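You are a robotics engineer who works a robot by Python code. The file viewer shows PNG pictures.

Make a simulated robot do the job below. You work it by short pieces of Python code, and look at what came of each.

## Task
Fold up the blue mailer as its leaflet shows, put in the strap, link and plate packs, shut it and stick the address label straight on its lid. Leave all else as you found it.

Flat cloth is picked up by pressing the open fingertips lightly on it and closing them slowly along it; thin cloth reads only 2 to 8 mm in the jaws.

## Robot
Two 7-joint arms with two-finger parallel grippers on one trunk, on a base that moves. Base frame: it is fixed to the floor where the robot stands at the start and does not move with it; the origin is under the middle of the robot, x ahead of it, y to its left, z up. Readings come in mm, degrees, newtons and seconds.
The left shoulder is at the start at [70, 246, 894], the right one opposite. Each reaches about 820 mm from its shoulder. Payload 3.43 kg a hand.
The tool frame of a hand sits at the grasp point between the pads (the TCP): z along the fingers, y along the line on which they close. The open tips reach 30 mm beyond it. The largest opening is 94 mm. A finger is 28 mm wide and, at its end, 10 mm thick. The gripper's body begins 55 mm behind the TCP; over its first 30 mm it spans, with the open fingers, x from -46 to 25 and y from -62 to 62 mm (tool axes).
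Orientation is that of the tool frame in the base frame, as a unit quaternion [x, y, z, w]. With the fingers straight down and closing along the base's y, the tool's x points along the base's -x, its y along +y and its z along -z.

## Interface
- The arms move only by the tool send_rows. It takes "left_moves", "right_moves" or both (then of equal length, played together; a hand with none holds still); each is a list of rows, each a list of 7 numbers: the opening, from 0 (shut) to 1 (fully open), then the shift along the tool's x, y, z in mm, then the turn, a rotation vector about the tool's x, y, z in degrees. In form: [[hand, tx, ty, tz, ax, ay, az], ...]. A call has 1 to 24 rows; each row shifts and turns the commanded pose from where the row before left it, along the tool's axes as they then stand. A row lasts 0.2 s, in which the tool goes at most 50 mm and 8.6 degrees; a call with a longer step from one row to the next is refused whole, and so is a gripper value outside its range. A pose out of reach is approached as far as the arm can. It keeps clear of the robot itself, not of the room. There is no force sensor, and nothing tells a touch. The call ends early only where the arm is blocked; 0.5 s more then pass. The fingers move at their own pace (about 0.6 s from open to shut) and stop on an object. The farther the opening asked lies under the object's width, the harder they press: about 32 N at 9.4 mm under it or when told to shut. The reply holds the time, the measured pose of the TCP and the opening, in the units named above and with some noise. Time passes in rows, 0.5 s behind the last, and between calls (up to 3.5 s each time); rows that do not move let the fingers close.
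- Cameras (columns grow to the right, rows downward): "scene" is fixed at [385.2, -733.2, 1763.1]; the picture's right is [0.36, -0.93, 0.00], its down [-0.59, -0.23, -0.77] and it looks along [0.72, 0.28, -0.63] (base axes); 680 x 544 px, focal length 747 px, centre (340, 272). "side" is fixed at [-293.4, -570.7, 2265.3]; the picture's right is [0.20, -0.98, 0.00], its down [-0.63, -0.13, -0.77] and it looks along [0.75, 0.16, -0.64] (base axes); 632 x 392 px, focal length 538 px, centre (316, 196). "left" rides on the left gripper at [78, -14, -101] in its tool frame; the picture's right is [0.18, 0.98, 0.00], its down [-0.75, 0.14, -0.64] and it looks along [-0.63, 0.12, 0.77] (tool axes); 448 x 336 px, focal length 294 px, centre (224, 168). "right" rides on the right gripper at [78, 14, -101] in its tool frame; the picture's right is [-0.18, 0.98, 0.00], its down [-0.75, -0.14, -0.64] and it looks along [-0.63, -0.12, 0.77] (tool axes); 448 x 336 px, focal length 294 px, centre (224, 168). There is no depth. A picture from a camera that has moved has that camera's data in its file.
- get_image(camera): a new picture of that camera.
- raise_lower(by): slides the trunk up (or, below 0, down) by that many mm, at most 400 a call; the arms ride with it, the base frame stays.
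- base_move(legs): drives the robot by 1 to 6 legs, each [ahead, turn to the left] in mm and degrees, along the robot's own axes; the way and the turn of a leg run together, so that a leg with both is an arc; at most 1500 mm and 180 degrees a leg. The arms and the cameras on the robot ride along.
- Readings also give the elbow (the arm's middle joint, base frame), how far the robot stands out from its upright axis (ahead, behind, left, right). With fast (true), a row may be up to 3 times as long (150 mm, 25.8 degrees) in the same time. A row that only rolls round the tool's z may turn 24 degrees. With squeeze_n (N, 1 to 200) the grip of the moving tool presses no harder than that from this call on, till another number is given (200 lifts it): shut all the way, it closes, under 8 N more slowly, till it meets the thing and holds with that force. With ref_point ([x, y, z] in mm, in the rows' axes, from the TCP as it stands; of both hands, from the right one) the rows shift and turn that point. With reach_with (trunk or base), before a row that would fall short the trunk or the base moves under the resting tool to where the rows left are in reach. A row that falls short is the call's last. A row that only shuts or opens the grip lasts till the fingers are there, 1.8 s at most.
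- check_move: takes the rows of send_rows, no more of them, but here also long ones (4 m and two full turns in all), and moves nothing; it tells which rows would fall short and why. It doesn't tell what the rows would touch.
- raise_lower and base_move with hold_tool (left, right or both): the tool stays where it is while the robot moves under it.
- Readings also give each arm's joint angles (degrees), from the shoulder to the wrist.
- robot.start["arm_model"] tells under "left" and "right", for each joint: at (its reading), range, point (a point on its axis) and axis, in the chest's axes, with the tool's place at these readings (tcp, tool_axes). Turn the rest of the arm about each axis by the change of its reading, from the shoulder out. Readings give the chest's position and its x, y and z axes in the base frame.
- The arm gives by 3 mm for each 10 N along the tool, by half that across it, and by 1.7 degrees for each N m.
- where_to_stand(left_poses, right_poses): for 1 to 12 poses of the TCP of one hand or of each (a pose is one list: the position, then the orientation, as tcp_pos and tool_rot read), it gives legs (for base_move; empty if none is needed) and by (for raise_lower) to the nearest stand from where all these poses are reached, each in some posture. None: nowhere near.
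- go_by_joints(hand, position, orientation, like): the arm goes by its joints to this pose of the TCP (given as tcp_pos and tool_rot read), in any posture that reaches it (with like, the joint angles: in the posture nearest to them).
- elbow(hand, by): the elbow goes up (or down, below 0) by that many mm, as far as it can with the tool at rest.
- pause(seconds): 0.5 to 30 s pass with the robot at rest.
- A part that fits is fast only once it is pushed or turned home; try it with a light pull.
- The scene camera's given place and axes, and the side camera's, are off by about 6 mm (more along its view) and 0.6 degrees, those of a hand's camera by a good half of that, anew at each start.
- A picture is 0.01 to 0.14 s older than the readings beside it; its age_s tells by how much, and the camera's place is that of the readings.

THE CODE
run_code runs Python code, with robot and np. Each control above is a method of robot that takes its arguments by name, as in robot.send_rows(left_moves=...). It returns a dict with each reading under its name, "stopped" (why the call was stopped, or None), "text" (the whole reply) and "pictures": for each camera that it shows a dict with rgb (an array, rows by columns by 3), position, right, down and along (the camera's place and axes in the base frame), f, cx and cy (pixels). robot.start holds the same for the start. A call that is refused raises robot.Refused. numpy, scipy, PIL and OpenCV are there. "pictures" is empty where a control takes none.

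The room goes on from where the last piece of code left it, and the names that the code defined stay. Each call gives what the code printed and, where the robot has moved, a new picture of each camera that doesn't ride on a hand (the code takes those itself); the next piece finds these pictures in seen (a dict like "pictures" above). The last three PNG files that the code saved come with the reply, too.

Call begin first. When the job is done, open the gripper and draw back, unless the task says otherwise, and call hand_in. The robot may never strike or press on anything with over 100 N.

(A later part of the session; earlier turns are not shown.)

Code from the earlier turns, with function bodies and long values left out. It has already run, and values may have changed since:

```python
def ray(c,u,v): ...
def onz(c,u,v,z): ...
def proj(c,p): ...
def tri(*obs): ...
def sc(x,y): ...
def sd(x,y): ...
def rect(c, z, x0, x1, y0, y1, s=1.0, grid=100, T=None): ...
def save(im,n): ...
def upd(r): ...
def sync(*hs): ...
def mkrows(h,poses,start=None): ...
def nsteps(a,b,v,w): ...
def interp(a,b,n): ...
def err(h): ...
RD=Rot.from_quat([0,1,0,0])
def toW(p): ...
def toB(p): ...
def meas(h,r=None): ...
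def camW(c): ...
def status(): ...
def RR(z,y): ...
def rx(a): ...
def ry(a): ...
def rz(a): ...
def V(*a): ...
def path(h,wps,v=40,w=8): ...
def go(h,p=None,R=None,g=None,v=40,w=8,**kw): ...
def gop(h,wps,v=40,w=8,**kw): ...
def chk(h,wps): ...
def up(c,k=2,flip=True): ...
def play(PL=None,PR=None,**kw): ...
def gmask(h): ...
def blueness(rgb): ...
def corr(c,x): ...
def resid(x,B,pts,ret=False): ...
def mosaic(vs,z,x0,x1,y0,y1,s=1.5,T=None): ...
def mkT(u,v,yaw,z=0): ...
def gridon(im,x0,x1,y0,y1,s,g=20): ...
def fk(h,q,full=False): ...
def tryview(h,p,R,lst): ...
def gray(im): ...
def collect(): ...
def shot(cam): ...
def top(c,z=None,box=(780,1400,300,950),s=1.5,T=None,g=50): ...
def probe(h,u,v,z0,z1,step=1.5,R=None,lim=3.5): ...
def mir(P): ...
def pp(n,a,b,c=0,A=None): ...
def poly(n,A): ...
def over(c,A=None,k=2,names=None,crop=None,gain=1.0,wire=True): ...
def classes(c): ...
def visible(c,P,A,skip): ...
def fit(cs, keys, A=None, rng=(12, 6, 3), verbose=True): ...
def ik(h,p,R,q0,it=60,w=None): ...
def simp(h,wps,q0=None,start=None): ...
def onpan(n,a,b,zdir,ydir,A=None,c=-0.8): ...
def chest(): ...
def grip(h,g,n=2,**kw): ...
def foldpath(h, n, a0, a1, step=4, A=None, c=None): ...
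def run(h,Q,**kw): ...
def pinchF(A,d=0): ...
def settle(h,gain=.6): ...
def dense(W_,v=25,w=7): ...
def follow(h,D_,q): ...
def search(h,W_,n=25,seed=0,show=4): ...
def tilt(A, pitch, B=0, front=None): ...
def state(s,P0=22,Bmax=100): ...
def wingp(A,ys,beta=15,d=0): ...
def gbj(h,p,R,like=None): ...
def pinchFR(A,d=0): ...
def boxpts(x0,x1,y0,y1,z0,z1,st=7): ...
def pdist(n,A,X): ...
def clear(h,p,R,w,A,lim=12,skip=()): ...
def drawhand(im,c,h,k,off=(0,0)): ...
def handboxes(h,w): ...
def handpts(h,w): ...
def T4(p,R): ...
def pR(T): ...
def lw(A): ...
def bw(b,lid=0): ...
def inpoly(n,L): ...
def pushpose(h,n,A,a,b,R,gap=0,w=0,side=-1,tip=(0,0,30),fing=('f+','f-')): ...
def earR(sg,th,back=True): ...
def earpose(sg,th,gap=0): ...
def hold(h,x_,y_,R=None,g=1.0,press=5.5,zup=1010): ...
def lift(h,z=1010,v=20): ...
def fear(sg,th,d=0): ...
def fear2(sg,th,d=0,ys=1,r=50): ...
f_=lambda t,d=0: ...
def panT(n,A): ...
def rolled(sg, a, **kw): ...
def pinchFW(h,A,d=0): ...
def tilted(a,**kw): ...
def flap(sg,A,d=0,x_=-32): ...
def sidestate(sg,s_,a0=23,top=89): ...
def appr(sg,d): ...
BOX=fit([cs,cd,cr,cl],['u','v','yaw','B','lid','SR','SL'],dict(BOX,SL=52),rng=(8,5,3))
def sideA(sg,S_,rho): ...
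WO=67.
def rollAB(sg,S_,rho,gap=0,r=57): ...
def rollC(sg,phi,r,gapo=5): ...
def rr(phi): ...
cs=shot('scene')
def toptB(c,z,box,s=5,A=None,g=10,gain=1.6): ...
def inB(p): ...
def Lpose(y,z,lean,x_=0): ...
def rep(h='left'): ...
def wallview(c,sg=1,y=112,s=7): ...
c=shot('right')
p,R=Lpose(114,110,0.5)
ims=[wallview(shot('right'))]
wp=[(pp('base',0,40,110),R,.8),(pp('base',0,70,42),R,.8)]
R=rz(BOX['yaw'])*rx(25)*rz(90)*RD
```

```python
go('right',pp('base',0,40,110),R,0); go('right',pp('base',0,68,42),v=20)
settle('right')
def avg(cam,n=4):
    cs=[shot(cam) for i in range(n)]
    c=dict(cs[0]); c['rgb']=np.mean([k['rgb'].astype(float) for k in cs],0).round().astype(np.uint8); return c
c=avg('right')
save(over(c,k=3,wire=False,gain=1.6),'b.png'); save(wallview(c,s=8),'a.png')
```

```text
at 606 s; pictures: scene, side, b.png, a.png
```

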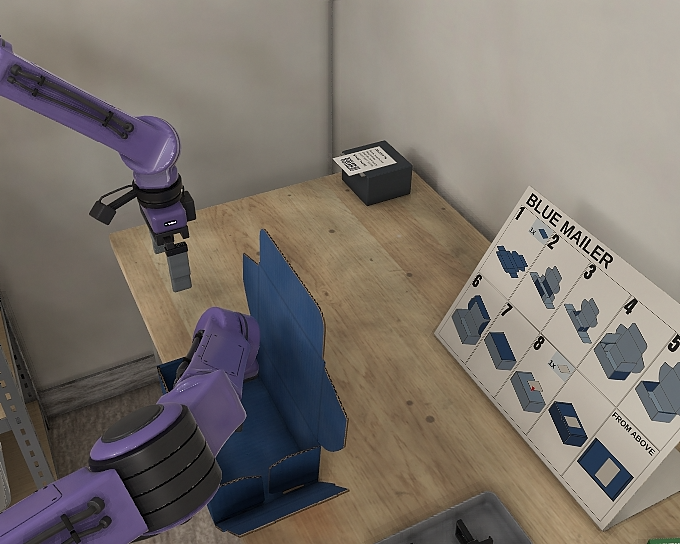

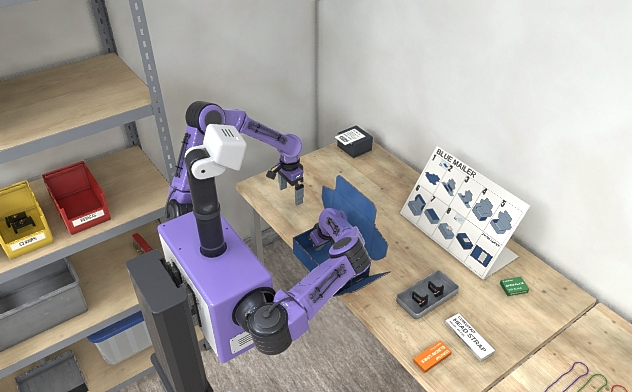

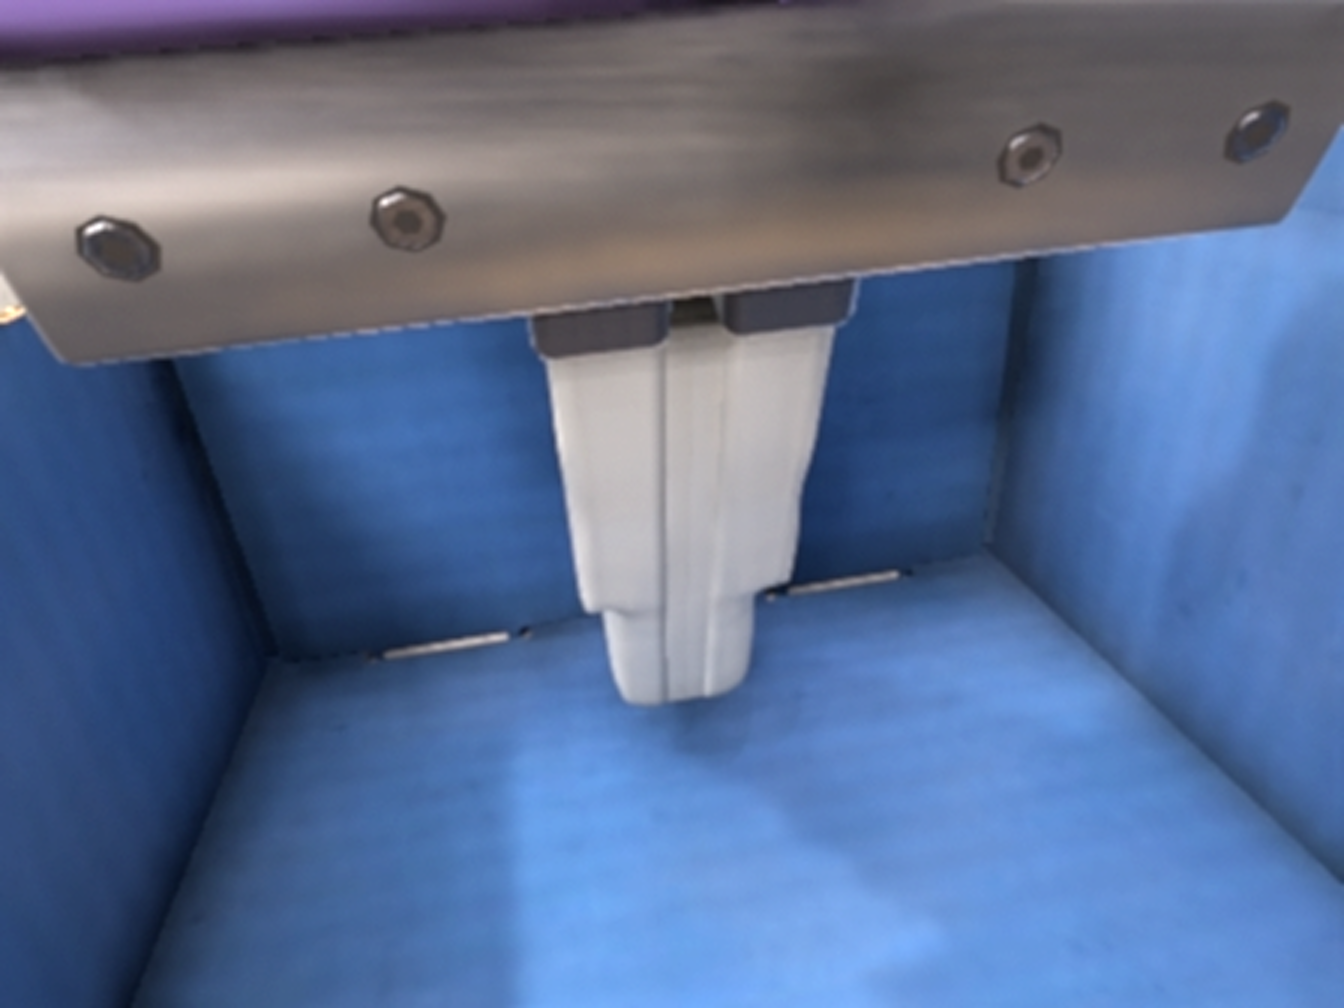

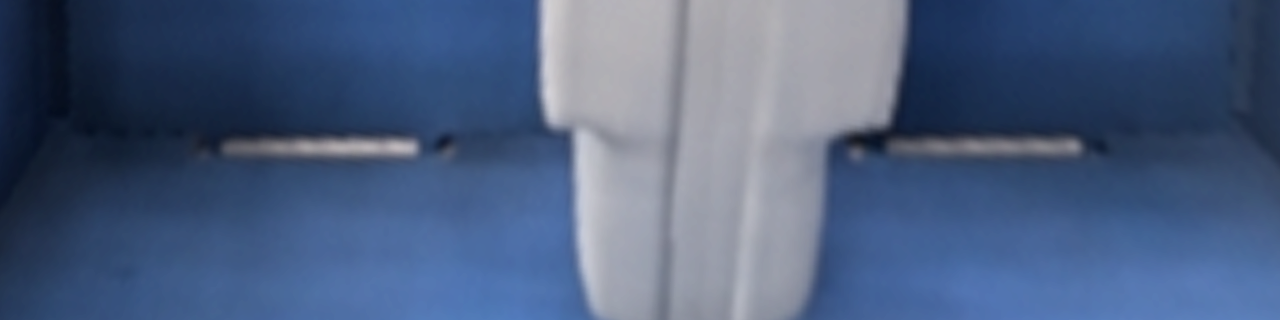

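```python
go('right',pp('base',0,40,120),v=25)
go('right',pp('base',-20,-40,190),rz(45)*RD,1.0)
go('right',pp('base',-50,-200,210),RD,1.0)
go('left',pp('base',-20,120,190),rz(-45)*RD,1.0)
cl,cr,cs_,cd=avg('left',2),avg('right',2),shot('scene'),shot('side')
A=fit([cl,cr,cs_],['u','v','yaw','SR','IR','B','lid'],dict(BOX,u=961))
save(np.hstack([over(cl,A,2),over(cr,A,2)]),'a.png'); save(over(cs_,A,3,crop=(130,210,380,544)),'b.png')
status()
```

```text
fit n 214 med 0.4 {'u': (960.3, 0.3), 'v': (429.4, 0.4), 'yaw': (0.6, 0.1), 'SR': (49.5, 0.4), 'IR': (0.9, 0.9), 'B': (84.6, 0.4), 'lid': (1.2, 0.6)}
left [ 937.4  550.1 1044.4] w 93.9 err [-1.7 -1.8  1.1] [ 0.2  0.2 -0. ] q [152, 18, 17, 110, -15, -60, -1] elb [ 686.8  664.6 1425.5]
right [ 910.   230.  1061.8] w 94.0 err [-0.7 -1.8 -1.5] [ 0.2  0.1 -0. ] q [153, 9, 30, 110, -10, -61, 57] elb [ 685.9   57.5 1437.7]
base [466.2 334.6] -0.2 chest [ 464.3  335.9 1193.2] t 612.7
at 613 s; pictures: scene, side, a.png, b.png
```

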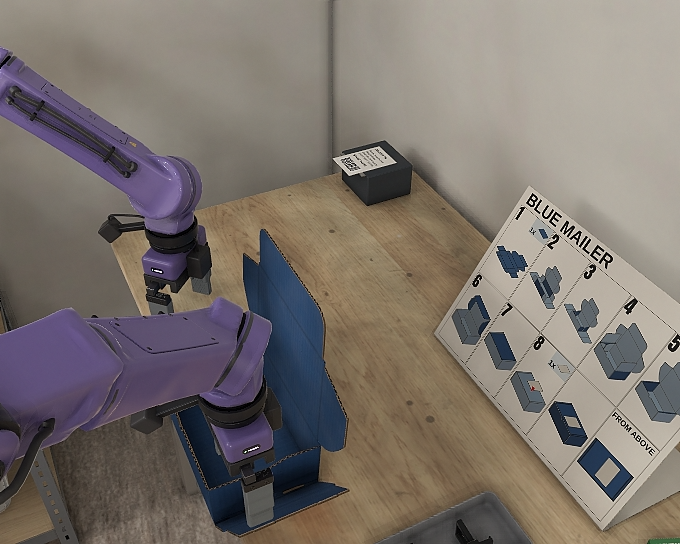

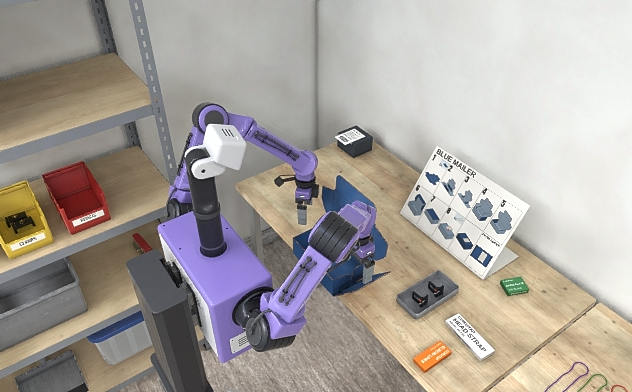

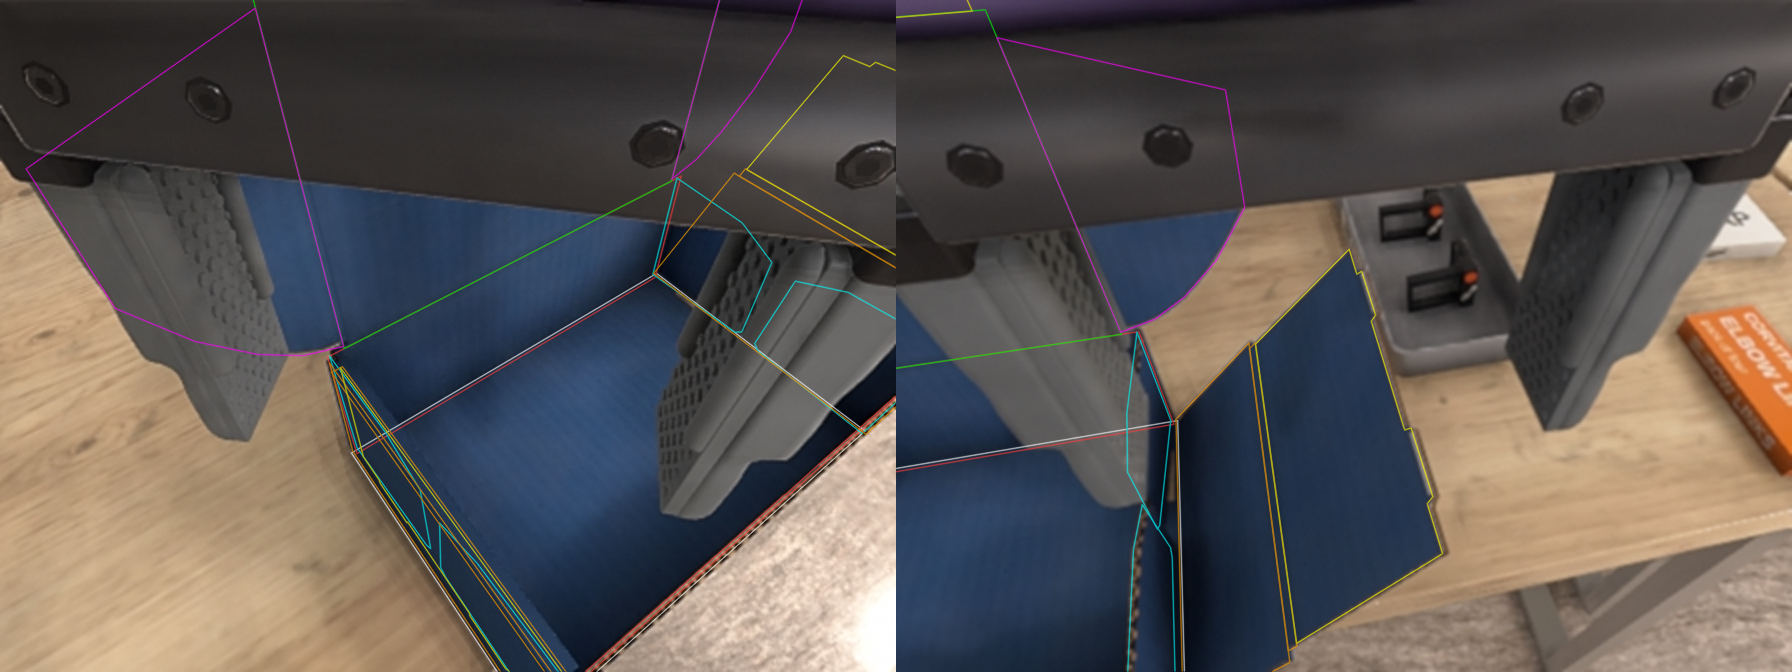

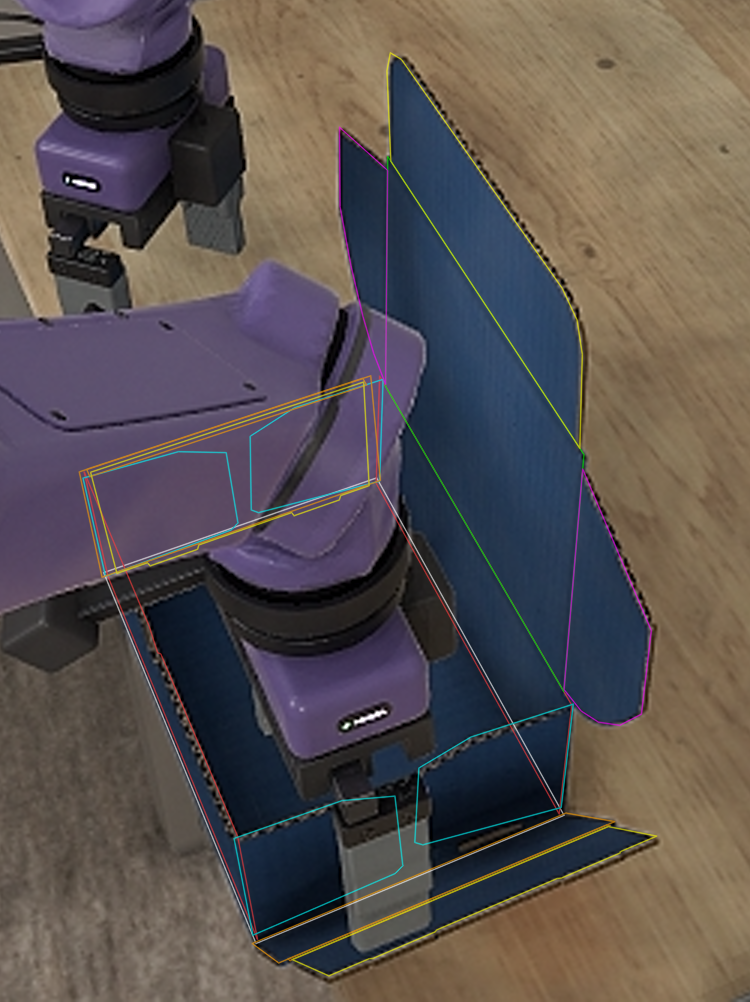

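```python
import linecache
BOX.update(u=960.5,v=429.2,yaw=.5,SR=50,B=85)
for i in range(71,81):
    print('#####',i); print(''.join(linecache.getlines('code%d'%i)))
```

```text
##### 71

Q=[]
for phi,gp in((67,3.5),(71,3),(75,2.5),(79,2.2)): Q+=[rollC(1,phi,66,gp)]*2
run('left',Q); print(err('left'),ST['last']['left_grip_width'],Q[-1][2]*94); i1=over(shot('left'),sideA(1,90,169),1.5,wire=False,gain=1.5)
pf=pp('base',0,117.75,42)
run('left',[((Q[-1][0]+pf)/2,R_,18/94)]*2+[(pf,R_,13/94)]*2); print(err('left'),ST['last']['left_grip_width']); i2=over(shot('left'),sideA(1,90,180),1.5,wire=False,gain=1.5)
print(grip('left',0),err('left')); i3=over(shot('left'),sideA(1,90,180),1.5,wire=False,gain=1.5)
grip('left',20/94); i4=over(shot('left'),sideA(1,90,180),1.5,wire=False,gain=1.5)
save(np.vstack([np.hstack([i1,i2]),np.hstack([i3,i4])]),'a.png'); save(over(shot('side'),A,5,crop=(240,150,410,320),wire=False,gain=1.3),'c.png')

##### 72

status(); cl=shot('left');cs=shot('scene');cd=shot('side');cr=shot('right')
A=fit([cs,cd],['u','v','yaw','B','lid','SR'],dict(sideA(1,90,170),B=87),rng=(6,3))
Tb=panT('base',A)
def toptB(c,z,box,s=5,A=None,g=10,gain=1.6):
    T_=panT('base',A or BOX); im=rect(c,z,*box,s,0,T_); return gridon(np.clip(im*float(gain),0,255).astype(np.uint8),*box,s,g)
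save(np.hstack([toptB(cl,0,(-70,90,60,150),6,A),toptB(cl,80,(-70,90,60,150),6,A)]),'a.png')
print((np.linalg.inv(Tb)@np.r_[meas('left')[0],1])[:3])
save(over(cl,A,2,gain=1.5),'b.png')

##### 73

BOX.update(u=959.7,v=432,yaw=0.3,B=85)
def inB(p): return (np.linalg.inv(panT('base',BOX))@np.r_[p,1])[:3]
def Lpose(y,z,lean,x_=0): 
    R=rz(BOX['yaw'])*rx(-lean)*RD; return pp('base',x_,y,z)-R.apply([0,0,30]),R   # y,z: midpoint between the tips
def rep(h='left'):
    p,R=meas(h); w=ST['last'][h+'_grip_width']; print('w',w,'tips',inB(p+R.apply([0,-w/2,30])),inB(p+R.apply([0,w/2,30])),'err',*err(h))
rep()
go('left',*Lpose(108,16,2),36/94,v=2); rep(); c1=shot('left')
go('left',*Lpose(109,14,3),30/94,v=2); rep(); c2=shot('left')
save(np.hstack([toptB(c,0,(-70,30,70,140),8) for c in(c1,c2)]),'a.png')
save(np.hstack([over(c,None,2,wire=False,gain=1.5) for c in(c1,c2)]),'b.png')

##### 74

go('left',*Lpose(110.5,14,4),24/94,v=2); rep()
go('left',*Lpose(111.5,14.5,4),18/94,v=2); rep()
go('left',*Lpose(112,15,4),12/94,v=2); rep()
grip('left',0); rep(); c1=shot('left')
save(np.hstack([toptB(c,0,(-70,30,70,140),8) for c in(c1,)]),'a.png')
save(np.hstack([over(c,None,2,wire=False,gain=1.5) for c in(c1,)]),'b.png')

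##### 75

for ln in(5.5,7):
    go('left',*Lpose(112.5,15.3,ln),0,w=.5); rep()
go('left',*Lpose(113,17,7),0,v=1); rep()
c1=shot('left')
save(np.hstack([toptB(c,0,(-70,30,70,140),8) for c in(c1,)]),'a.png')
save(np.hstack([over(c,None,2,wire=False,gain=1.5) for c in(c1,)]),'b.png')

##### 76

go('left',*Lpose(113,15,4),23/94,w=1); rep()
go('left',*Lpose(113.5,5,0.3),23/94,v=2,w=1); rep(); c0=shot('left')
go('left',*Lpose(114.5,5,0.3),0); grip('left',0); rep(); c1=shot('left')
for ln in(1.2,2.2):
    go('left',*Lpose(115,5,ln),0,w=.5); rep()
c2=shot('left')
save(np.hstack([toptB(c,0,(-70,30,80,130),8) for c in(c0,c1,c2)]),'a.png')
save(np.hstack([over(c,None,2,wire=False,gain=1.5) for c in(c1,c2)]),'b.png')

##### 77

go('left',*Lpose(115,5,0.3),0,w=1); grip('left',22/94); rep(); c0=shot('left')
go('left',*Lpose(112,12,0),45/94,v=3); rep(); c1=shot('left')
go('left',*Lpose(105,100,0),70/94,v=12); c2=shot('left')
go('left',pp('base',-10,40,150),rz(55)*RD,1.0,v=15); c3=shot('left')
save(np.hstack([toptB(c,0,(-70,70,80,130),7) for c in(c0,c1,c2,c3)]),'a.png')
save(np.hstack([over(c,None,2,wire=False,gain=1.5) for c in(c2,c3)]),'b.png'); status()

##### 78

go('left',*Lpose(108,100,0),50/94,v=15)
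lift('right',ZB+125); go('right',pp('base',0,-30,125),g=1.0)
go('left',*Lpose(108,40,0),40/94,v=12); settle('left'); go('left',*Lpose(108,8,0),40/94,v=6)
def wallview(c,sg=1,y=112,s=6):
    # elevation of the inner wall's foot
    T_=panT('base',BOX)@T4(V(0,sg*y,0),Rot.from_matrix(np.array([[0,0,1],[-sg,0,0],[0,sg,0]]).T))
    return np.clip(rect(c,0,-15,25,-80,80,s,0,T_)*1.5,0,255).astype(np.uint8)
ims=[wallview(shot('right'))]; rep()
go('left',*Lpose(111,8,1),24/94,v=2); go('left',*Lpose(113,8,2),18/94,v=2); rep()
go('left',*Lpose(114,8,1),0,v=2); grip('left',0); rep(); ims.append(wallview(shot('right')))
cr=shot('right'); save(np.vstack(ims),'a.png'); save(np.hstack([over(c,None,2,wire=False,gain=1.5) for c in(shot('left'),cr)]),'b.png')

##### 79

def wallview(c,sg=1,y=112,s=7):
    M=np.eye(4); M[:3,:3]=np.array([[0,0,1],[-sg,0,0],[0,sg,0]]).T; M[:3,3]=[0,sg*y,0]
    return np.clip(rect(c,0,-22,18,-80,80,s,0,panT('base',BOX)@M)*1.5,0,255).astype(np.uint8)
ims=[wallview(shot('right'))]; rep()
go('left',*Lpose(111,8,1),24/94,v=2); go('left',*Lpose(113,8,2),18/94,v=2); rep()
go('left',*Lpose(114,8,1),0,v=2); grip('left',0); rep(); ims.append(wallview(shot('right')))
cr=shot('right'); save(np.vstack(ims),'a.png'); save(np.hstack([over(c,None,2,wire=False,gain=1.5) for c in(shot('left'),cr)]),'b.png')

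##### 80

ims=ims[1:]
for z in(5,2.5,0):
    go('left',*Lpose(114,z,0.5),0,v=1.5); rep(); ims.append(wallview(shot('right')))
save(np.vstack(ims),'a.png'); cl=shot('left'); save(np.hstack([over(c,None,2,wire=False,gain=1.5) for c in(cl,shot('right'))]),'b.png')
at 613 s; pictures: none, as the robot has not moved
```

```python
R=rz(BOX['yaw'])*rz(-90)*RD
W_=[(pp('base',0,55,190),R,.85),(pp('base',0,55,25),R)]
x_=chk('left',W_)['text']; print(x_); simp('left',W_)
print(clear('left',*W_[1][:2],80,BOX,15))
for S_,rho in((50,0),(70,3),(90,8),(90,30),(90,60),(90,90)):
    p,R,g=rollAB(-1,S_,rho); print(S_,rho,p,clear('right',p,R,WO,sideA(-1,S_,rho),12,skip=('IR',)))
p,R,g=rollAB(-1,50,0,12)
WR=[(V(945,140,1080),R,g),(p-R.apply([0,0,50]),R),(p,R)]+[rollAB(-1,*a) for a in((50,0),(90,8),(90,30),(90,90))]+[rollC(-1,*a) for a in((30,64),(60,66),(90,66))]
print(chk('right',WR)['text']); simp('right',WR)
print(WR[1][0],WR[2][0])
```

```text
every row is in reach
[960, 484, 1043] q [141, 20, 32, 102, -23, -67, -29] e 0.001 elb [728, 666, 1395]
[960, 484, 878] q [121, 13, 26, 98, -39, -45, -30] e 0.0 elb [792, 634, 1318]
{'f+:table': -2, 'f+:base': 4, 'f-:table': -2, 'f-:base': 4}
50 0 [962.8 168.3 937.5] {}
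70 3 [962.4 208.8 984.2] {}
90 8 [ 961.9  266.9 1014.4] {}
90 30 [ 961.7  294.2 1017.7] {}
90 60 [961.5 318.1 997.2] {}
90 90 [961.3 336.1 967.2] {'f-:SR': 8, 'f-:PR': 8}
every row is in reach
[945, 140, 1080] q [133, 63, 36, 105, 7, -65, 15] e 0.0 elb [656, -162, 1274]
[963, 116, 955] q [110, 58, 39, 93, 13, -63, -5] e 0.0 elb [699, -147, 1230]
[963, 159, 930] q [105, 53, 42, 93, 14, -55, -9] e 0.0 elb [722, -131, 1220]
[963, 168, 937] q [106, 53, 42, 95, 13, -54, -8] e 0.0 elb [723, -129, 1225]
[962, 267, 1014] q [141, 4, 26, 99, 1, -50, 38] e 0.0 elb [737, 80, 1401]
[962, 294, 1018] q [142, -9, 26, 93, 3, -58, 49] e 0.0 elb [730, 147, 1401]
[961, 336, 967] q [134, -16, 27, 87, 2, -54, 52] e 0.0 elb [749, 180, 1366]
[961, 336, 934] q [130, -17, 25, 86, 0, -50, 51] e 0.0 elb [761, 186, 1348]
[961, 325, 907] q [127, -17, 23, 86, -1, -47, 49] e 0.0 elb [769, 186, 1334]
[962, 309, 896] q [126, -16, 21, 88, -2, -44, 47] e 0.0 elb [773, 180, 1332]
[963.2 115.8 954.8] [962.9 159.1 929.8]
at 613 s; pictures: scene, side
```

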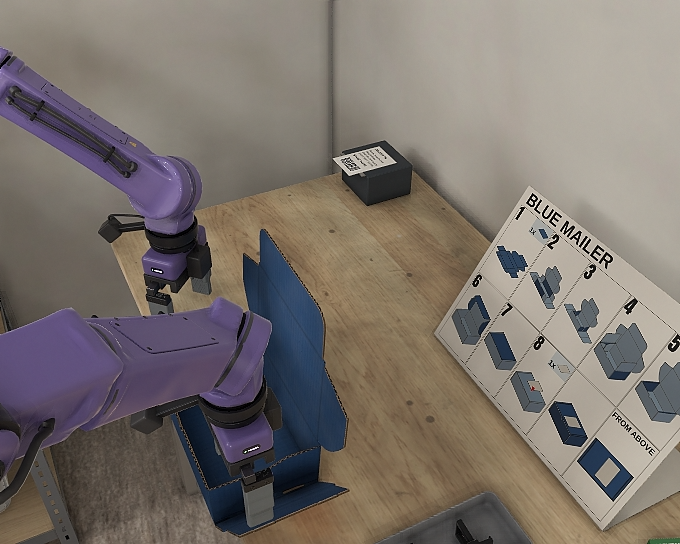

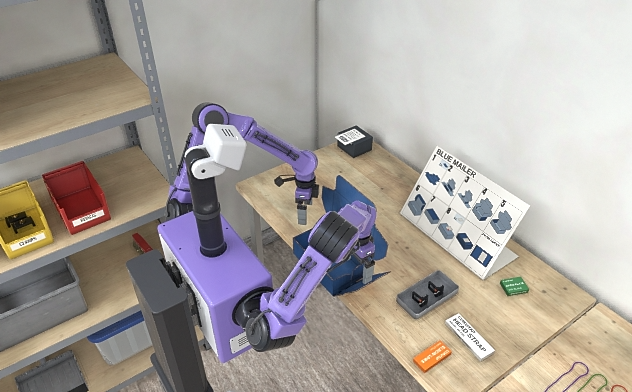

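```python
go('right',*WR[0],v=25,w=7)
hold('left',0,55,R=rz(-90)*RD,g=.85,zup=1040,press=6)
go('right',*WR[1],v=25); settle('right'); go('right',*WR[2][:2],v=10); go('right',*rollAB(-1,50,0),v=5)
run('right',[rollAB(-1,S_,rho) for S_,rho in zip(np.linspace(50,90,13)[1:],np.linspace(0,8,13)[1:])]+[rollAB(-1,90,rho) for rho in np.linspace(8,40,9)[1:]]); print(err('right'))
A=sideA(-1,90,40); i1=over(shot('left'),A,1.5); i2=over(shot('right'),A,1.5)
save(np.hstack([i1,i2]),'a.png'); status()
```

```text
hold left [-0.3 -1.2  6.8]
(array([-0.1, -0.9, -0.5]), array([0.1, 0. , 0.3]))
left [959.7 482.8 884.1] w 79.8 err [-0.3 -1.4  6.8] [ 0.2  0.1 -0.1] q [122, 13, 26, 98, -38, -46, -30] elb [ 790.   632.1 1319.5]
right [ 961.5  302.3 1011.8] w 66.9 err [-0.1 -0.9 -0.5] [0.1 0.  0.3] q [140, -9, 27, 91, 3, -59, 50] elb [ 733.9  150.8 1392.8]
base [466.2 334.6] -0.2 chest [ 462.6  335.9 1191.7] t 630.6
at 631 s; pictures: scene, side, a.png
```

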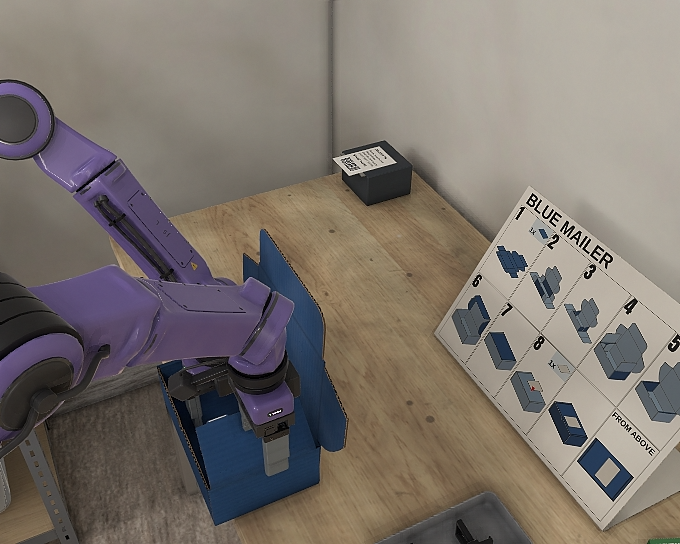

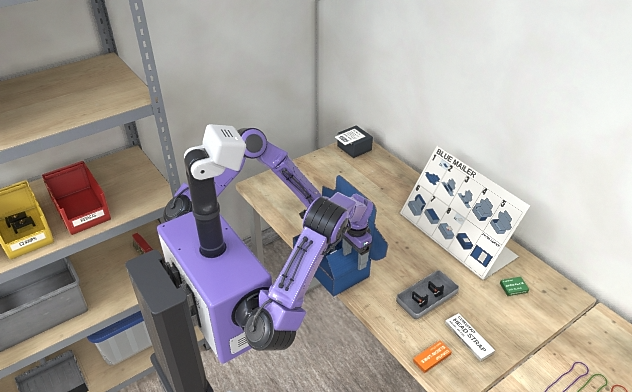

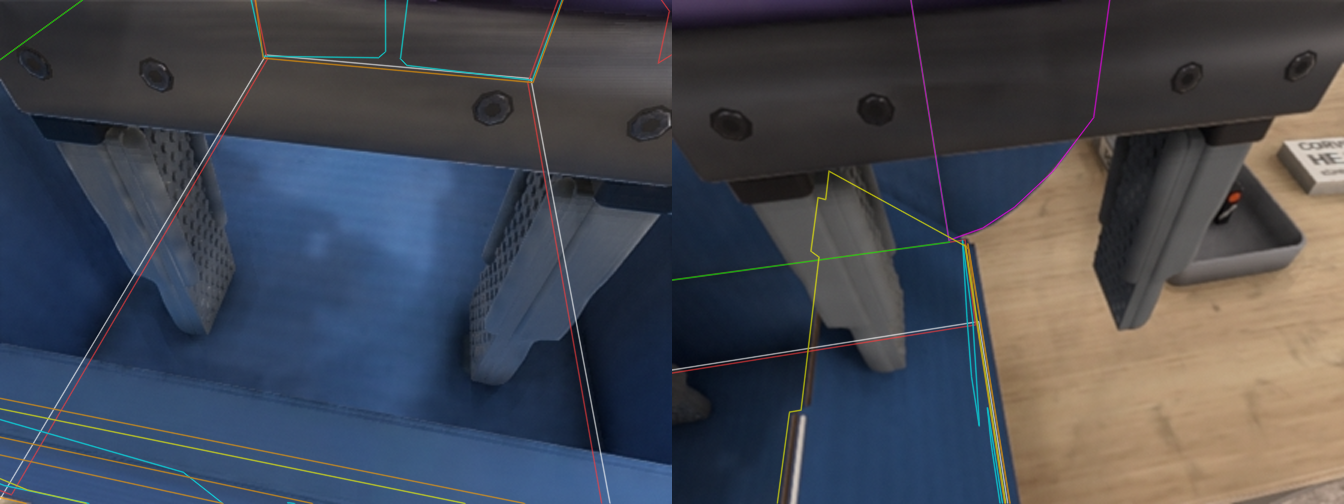

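```python
run('right',[rollAB(-1,90,rho) for rho in np.linspace(40,90,13)[1:]]); print(err('right'))
i0=over(shot('right'),sideA(-1,90,90),1.5)
p0_,R_,g0=rollC(-1,0,57); p1_=rollC(-1,30,64)[0]
run('right',[(p0_+(p1_-p0_)*t,R_,WO/94) for t in np.linspace(0,1,10)[1:]]); print(err('right'))
A=sideA(-1,90,120); i1=over(shot('right'),A,1.5)
Q=[]
for phi in(37,43,49,54,59,63): Q+=[rollC(-1,phi,rr(phi),4)]*2
run('right',Q); rep('right'); print(Q[-1][2]*94)
A=sideA(-1,90,153); c=shot('right'); i2=over(c,A,1.5,gain=1.5); i3=over(c,A,1.5,gain=1.5,wire=False)
save(np.vstack([np.hstack([i0,i1]),np.hstack([i2,i3])]),'a.png')
```

```text
(array([-0.9, -0.3,  0.4]), array([ 0.3, -0. ,  0.2]))
(array([ 0.5, -1. , -0.1]), array([ 0.3, -0. ,  0.3]))
w 41.7 tips [   0.1 -126.3   22.6] [  0.1 -84.6  22.8] err [ 0.1 -0.7  1. ] [ 0.3 -0.  -0.1]
41.95881667886103
at 639 s; pictures: scene, side, a.png
```

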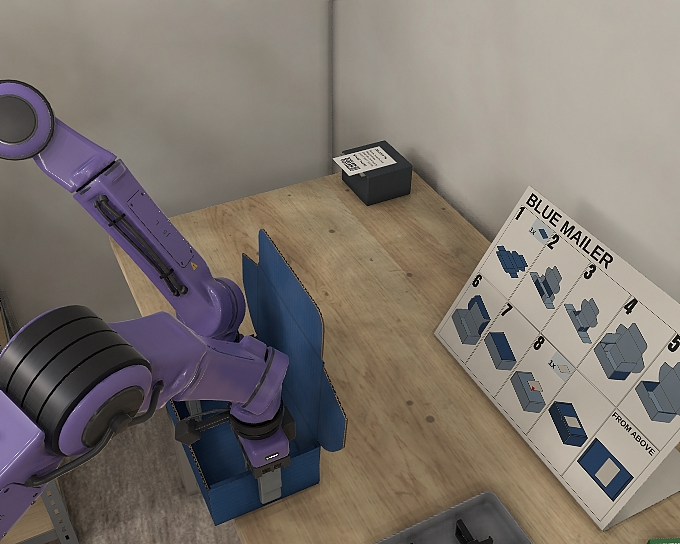

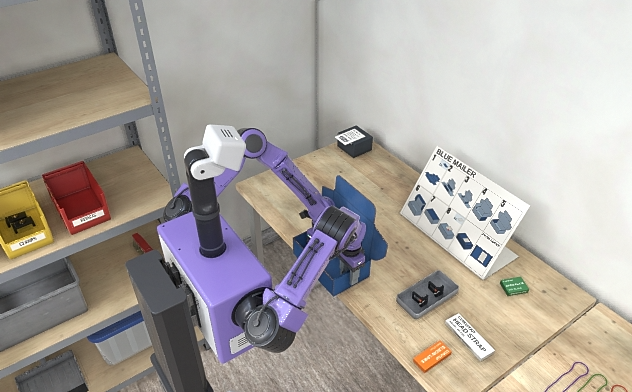

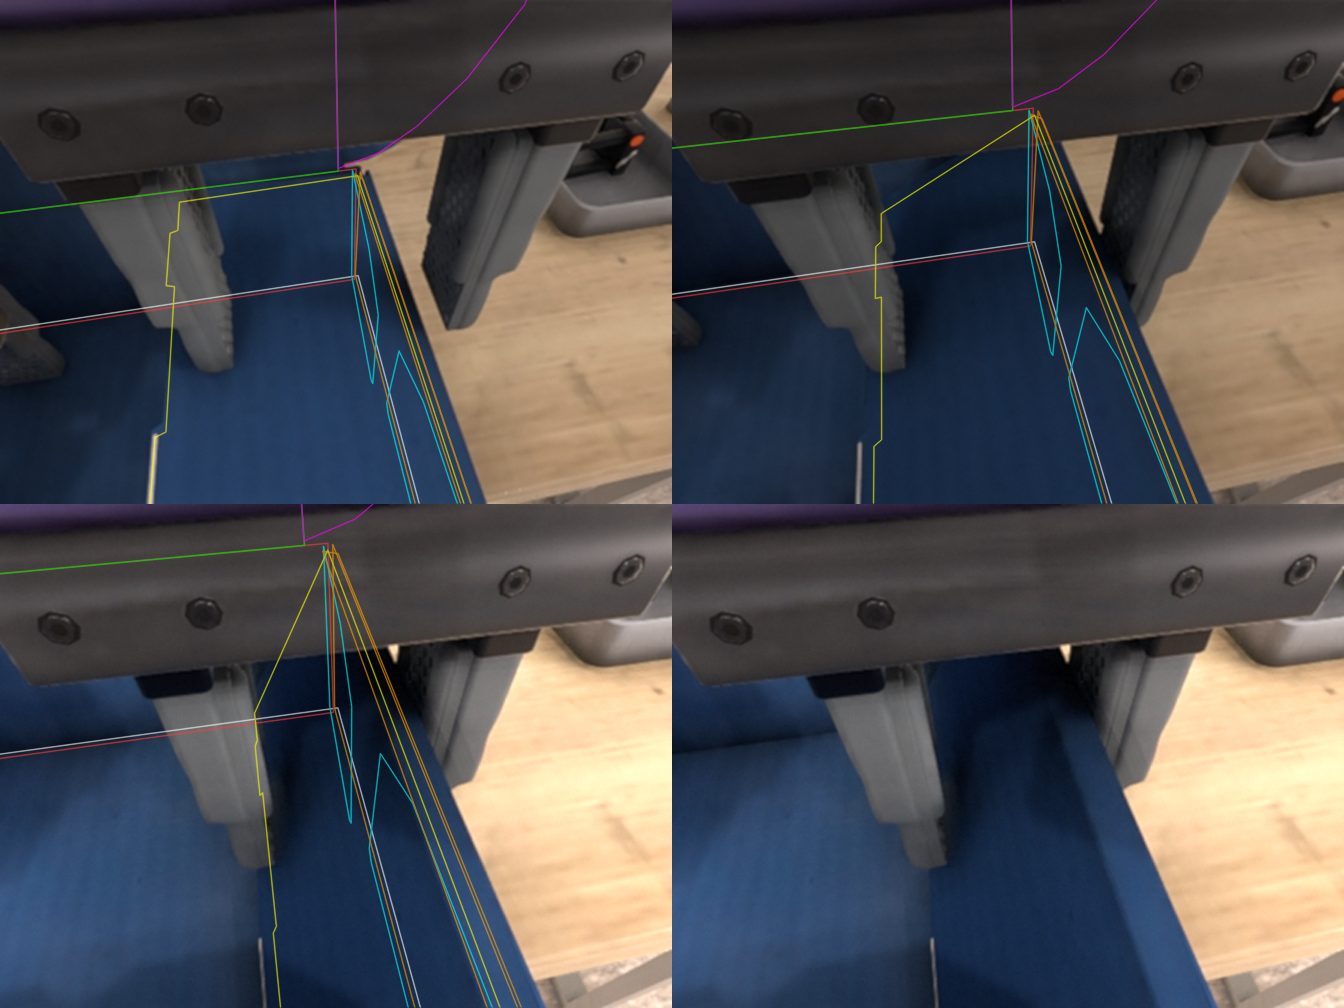

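```python
def Spose(sg,y,z,lean,x_=0): 
    R=rz(BOX['yaw'])*rx(-sg*lean)*RD; return pp('base',x_,sg*y,z)-R.apply([0,0,30]),R
def Opose(sg,yo,zo,w,lean):
    return (*Spose(sg,yo-w/2*np.cos(np.radians(lean)),zo+w/2*np.sin(np.radians(lean)),lean),w/94)
ims=[]
for yo,zo,w,ln in((125,15,36,0),(124.5,10,31,0),(124,10,26,2),(123.5,10.3,21,4),(123,10.6,16,4.5)):
    go('right',*Opose(-1,yo,zo,w,ln),v=2,w=.7); rep('right'); c=shot('right'); ims.append(toptB(c,0,(-70,30,-140,-70),5))
save(np.hstack(ims),'a.png'); save(over(c,None,2,wire=False,gain=1.5),'b.png')
```

```text
w 36.3 tips [  -0.7 -126.8   16.4] [ -0.6 -90.5  16.6] err [-0.7 -1.8  1.5] [ 0.3 -0.  -0.1]
w 33.2 tips [  -0.6 -125.4   13.6] [ -0.5 -92.2  13.6] err [-0.6  0.2  3.6] [ 0.  -0.1 -0.1]
w 28.7 tips [  -0.3 -125.1   10.5] [ -0.2 -96.5  11.8] err [-0.2 -0.1  0.7] [ 0.6  0.  -0.1]
w 24.3 tips [   0.6 -124.1   11.4] [  0.6 -99.8  13.3] err [0.5 0.8 1.3] [ 0.5 -0.2  0. ]
w 21.8 tips [   0.4 -124.3   12.4] [   0.4 -102.6   14.5] err [0.3 1.  2.2] [ 1.1 -0.1 -0. ]
at 644 s; pictures: scene, side, a.png, b.png
```

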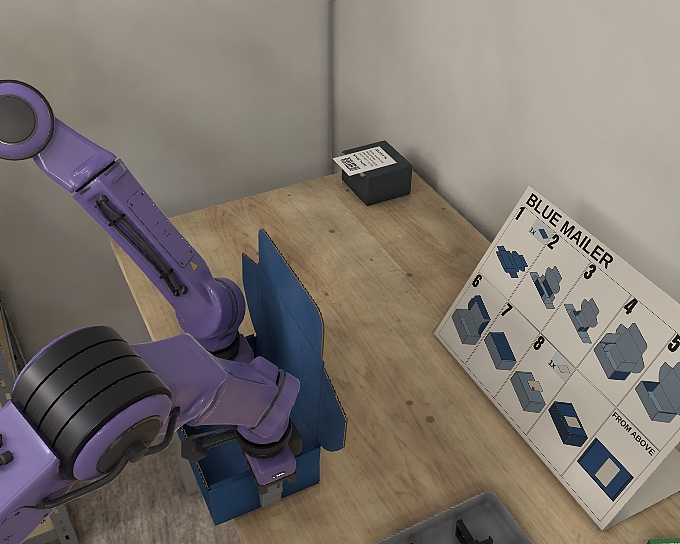

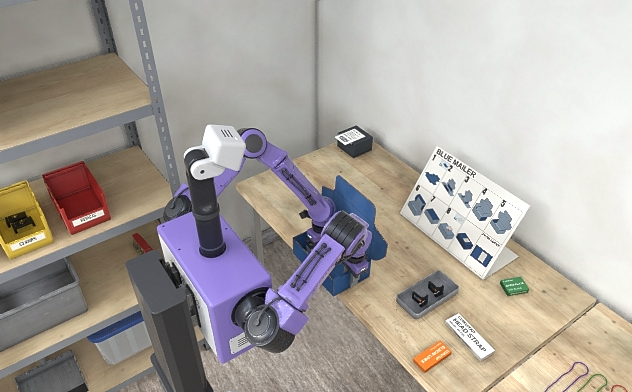

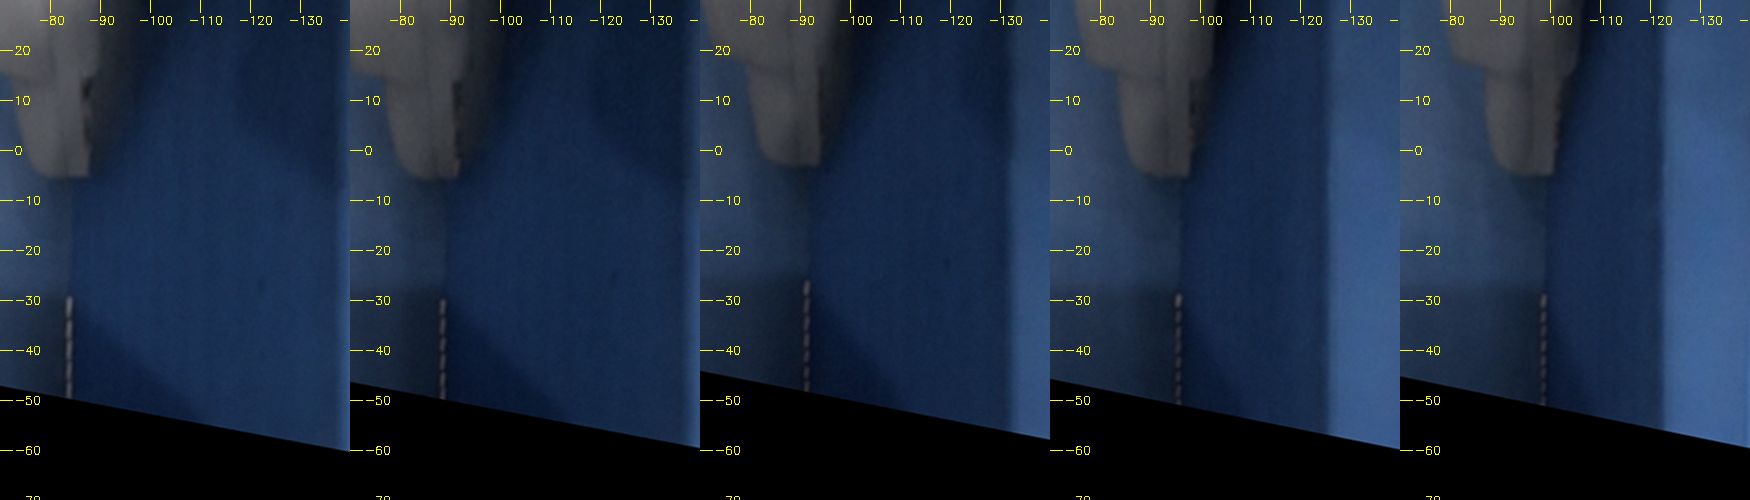

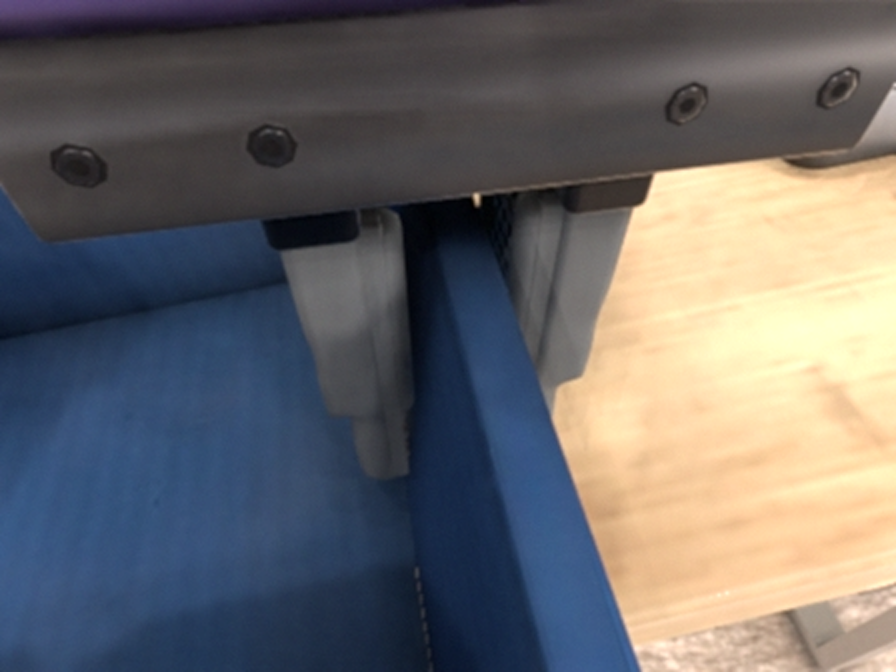

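```python
ims=[]
for yo,zo,w,ln in((123,13,16,4.5),(121,14,12,4.5),(119,15,8,4.5),(115.5,16,0,4.5)):
    go('right',*Opose(-1,yo,zo,w,ln),v=1,w=.7); rep('right'); c=shot('right'); ims.append(toptB(c,0,(-70,30,-140,-70),5))
save(np.hstack(ims),'a.png'); save(over(c,None,2,wire=False,gain=1.5),'b.png'); print(err('left'))
```

```text
w 20.7 tips [   0.3 -124.3   12.6] [   0.3 -103.7   14.5] err [ 0.3  0.5 -0.1] [ 1.  -0.1 -0. ]
w 19.6 tips [   0.2 -125.    12.9] [   0.2 -105.5   14.8] err [ 0.1 -0.7 -0.7] [ 1.  -0.1 -0. ]
w 19.3 tips [  -0.  -123.7   12.9] [  -0.  -104.4   14.7] err [-0.   0.6 -1.5] [ 0.7 -0.   0. ]
w 19.2 tips [   0.1 -123.6   13.1] [   0.1 -104.5   14.8] err [ 0.1  1.1 -2.1] [ 0.7 -0.   0. ]
(array([-0.3, -1.2,  7. ]), array([0.2, 0.1, 0. ]))
at 646 s; pictures: scene, side, a.png, b.png
```

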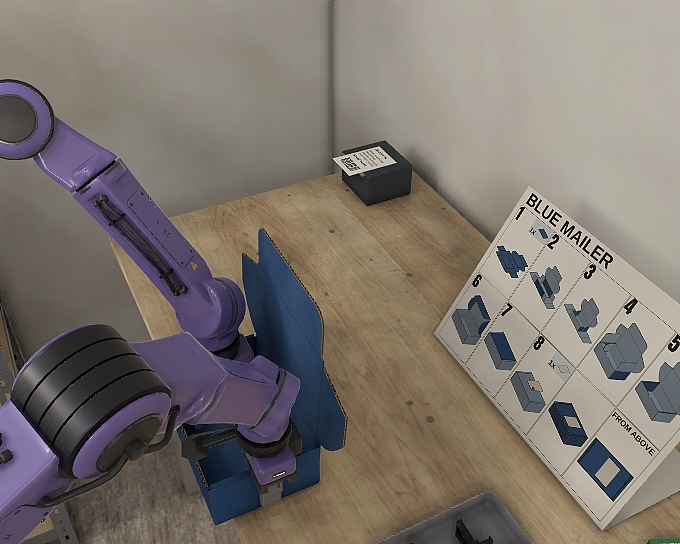

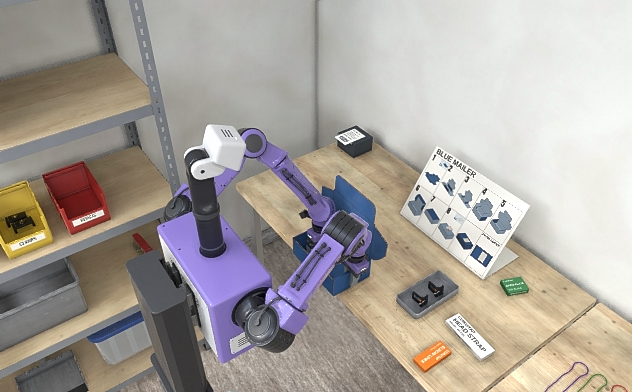

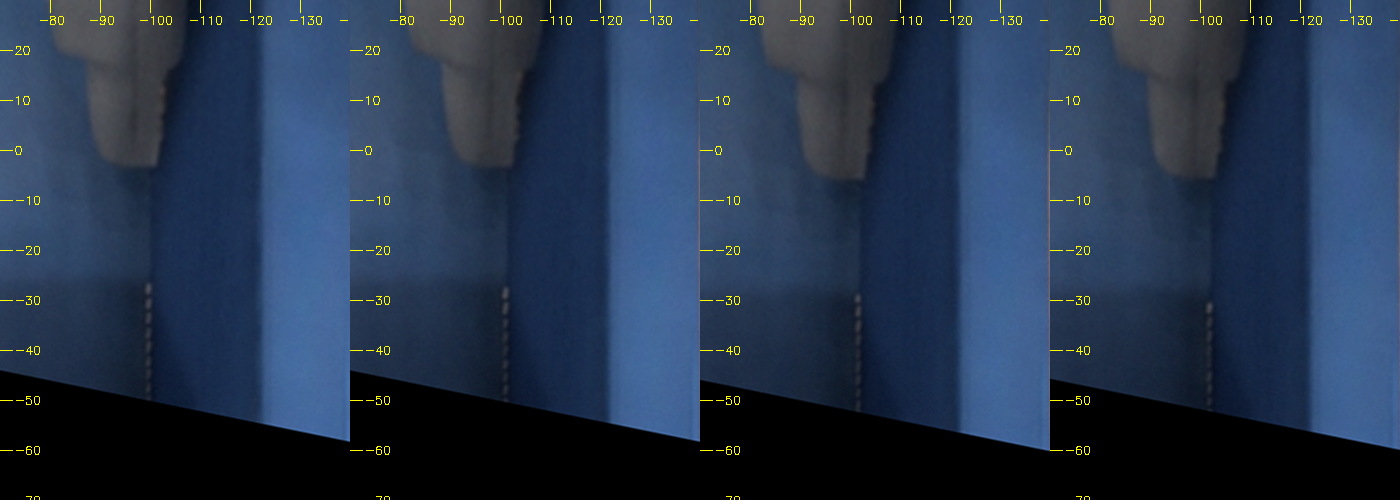

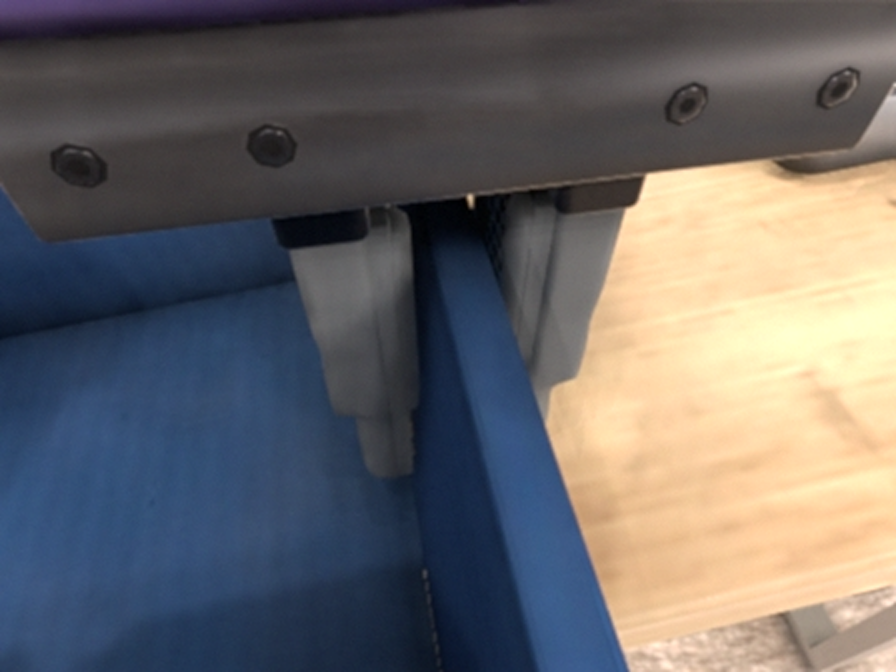

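```python
ims=[]
go('right',*Spose(-1,113.5,15,4),24/94,w=1); rep('right')
go('right',*Spose(-1,112.5,5,0.3),25/94,v=2,w=1); rep('right'); c=shot('right'); ims.append(toptB(c,0,(-70,30,-140,-70),5))
go('right',*Spose(-1,114.5,5.5,0.3),0); grip('right',0); rep('right'); c=shot('right'); ims.append(toptB(c,0,(-70,30,-140,-70),5))
for ln in(1.2,2.2):
    go('right',*Spose(-1,115.5,5.5,ln),0,w=.5); rep('right'); c=shot('right'); ims.append(toptB(c,0,(-70,30,-140,-70),5))
save(np.hstack(ims),'a.png'); save(over(c,None,2,wire=False,gain=1.5),'b.png'); print(err('left'))
```

```text
w 24.2 tips [   0.1 -126.3   13.8] [   0.1 -102.1   15.5] err [ 0.1 -0.7 -0.3] [-0. -0.  0.]
w 27.0 tips [  -1.2 -125.7    7.7] [ -1.2 -98.7   8.1] err [-1.2  0.   2.9] [ 0.4  0.  -0.1]
w 17.3 tips [  -0.2 -125.     8.5] [  -0.2 -107.7    8.9] err [-0.2 -2.2  3.2] [ 0.8  0.1 -0.1]
w 15.8 tips [  -0.7 -124.6    8.9] [  -0.7 -108.8    9.2] err [-0.7 -1.1  3.5] [-0.1  0.1 -0.1]
w 14.3 tips [   0.3 -124.3    8.3] [   0.3 -110.     8.7] err [ 0.3 -1.2  3. ] [-0.8 -0.1 -0.1]
(array([-0.6, -1.1,  6.8]), array([-0. ,  0. , -0.1]))
at 652 s; pictures: scene, side, a.png, b.png
```

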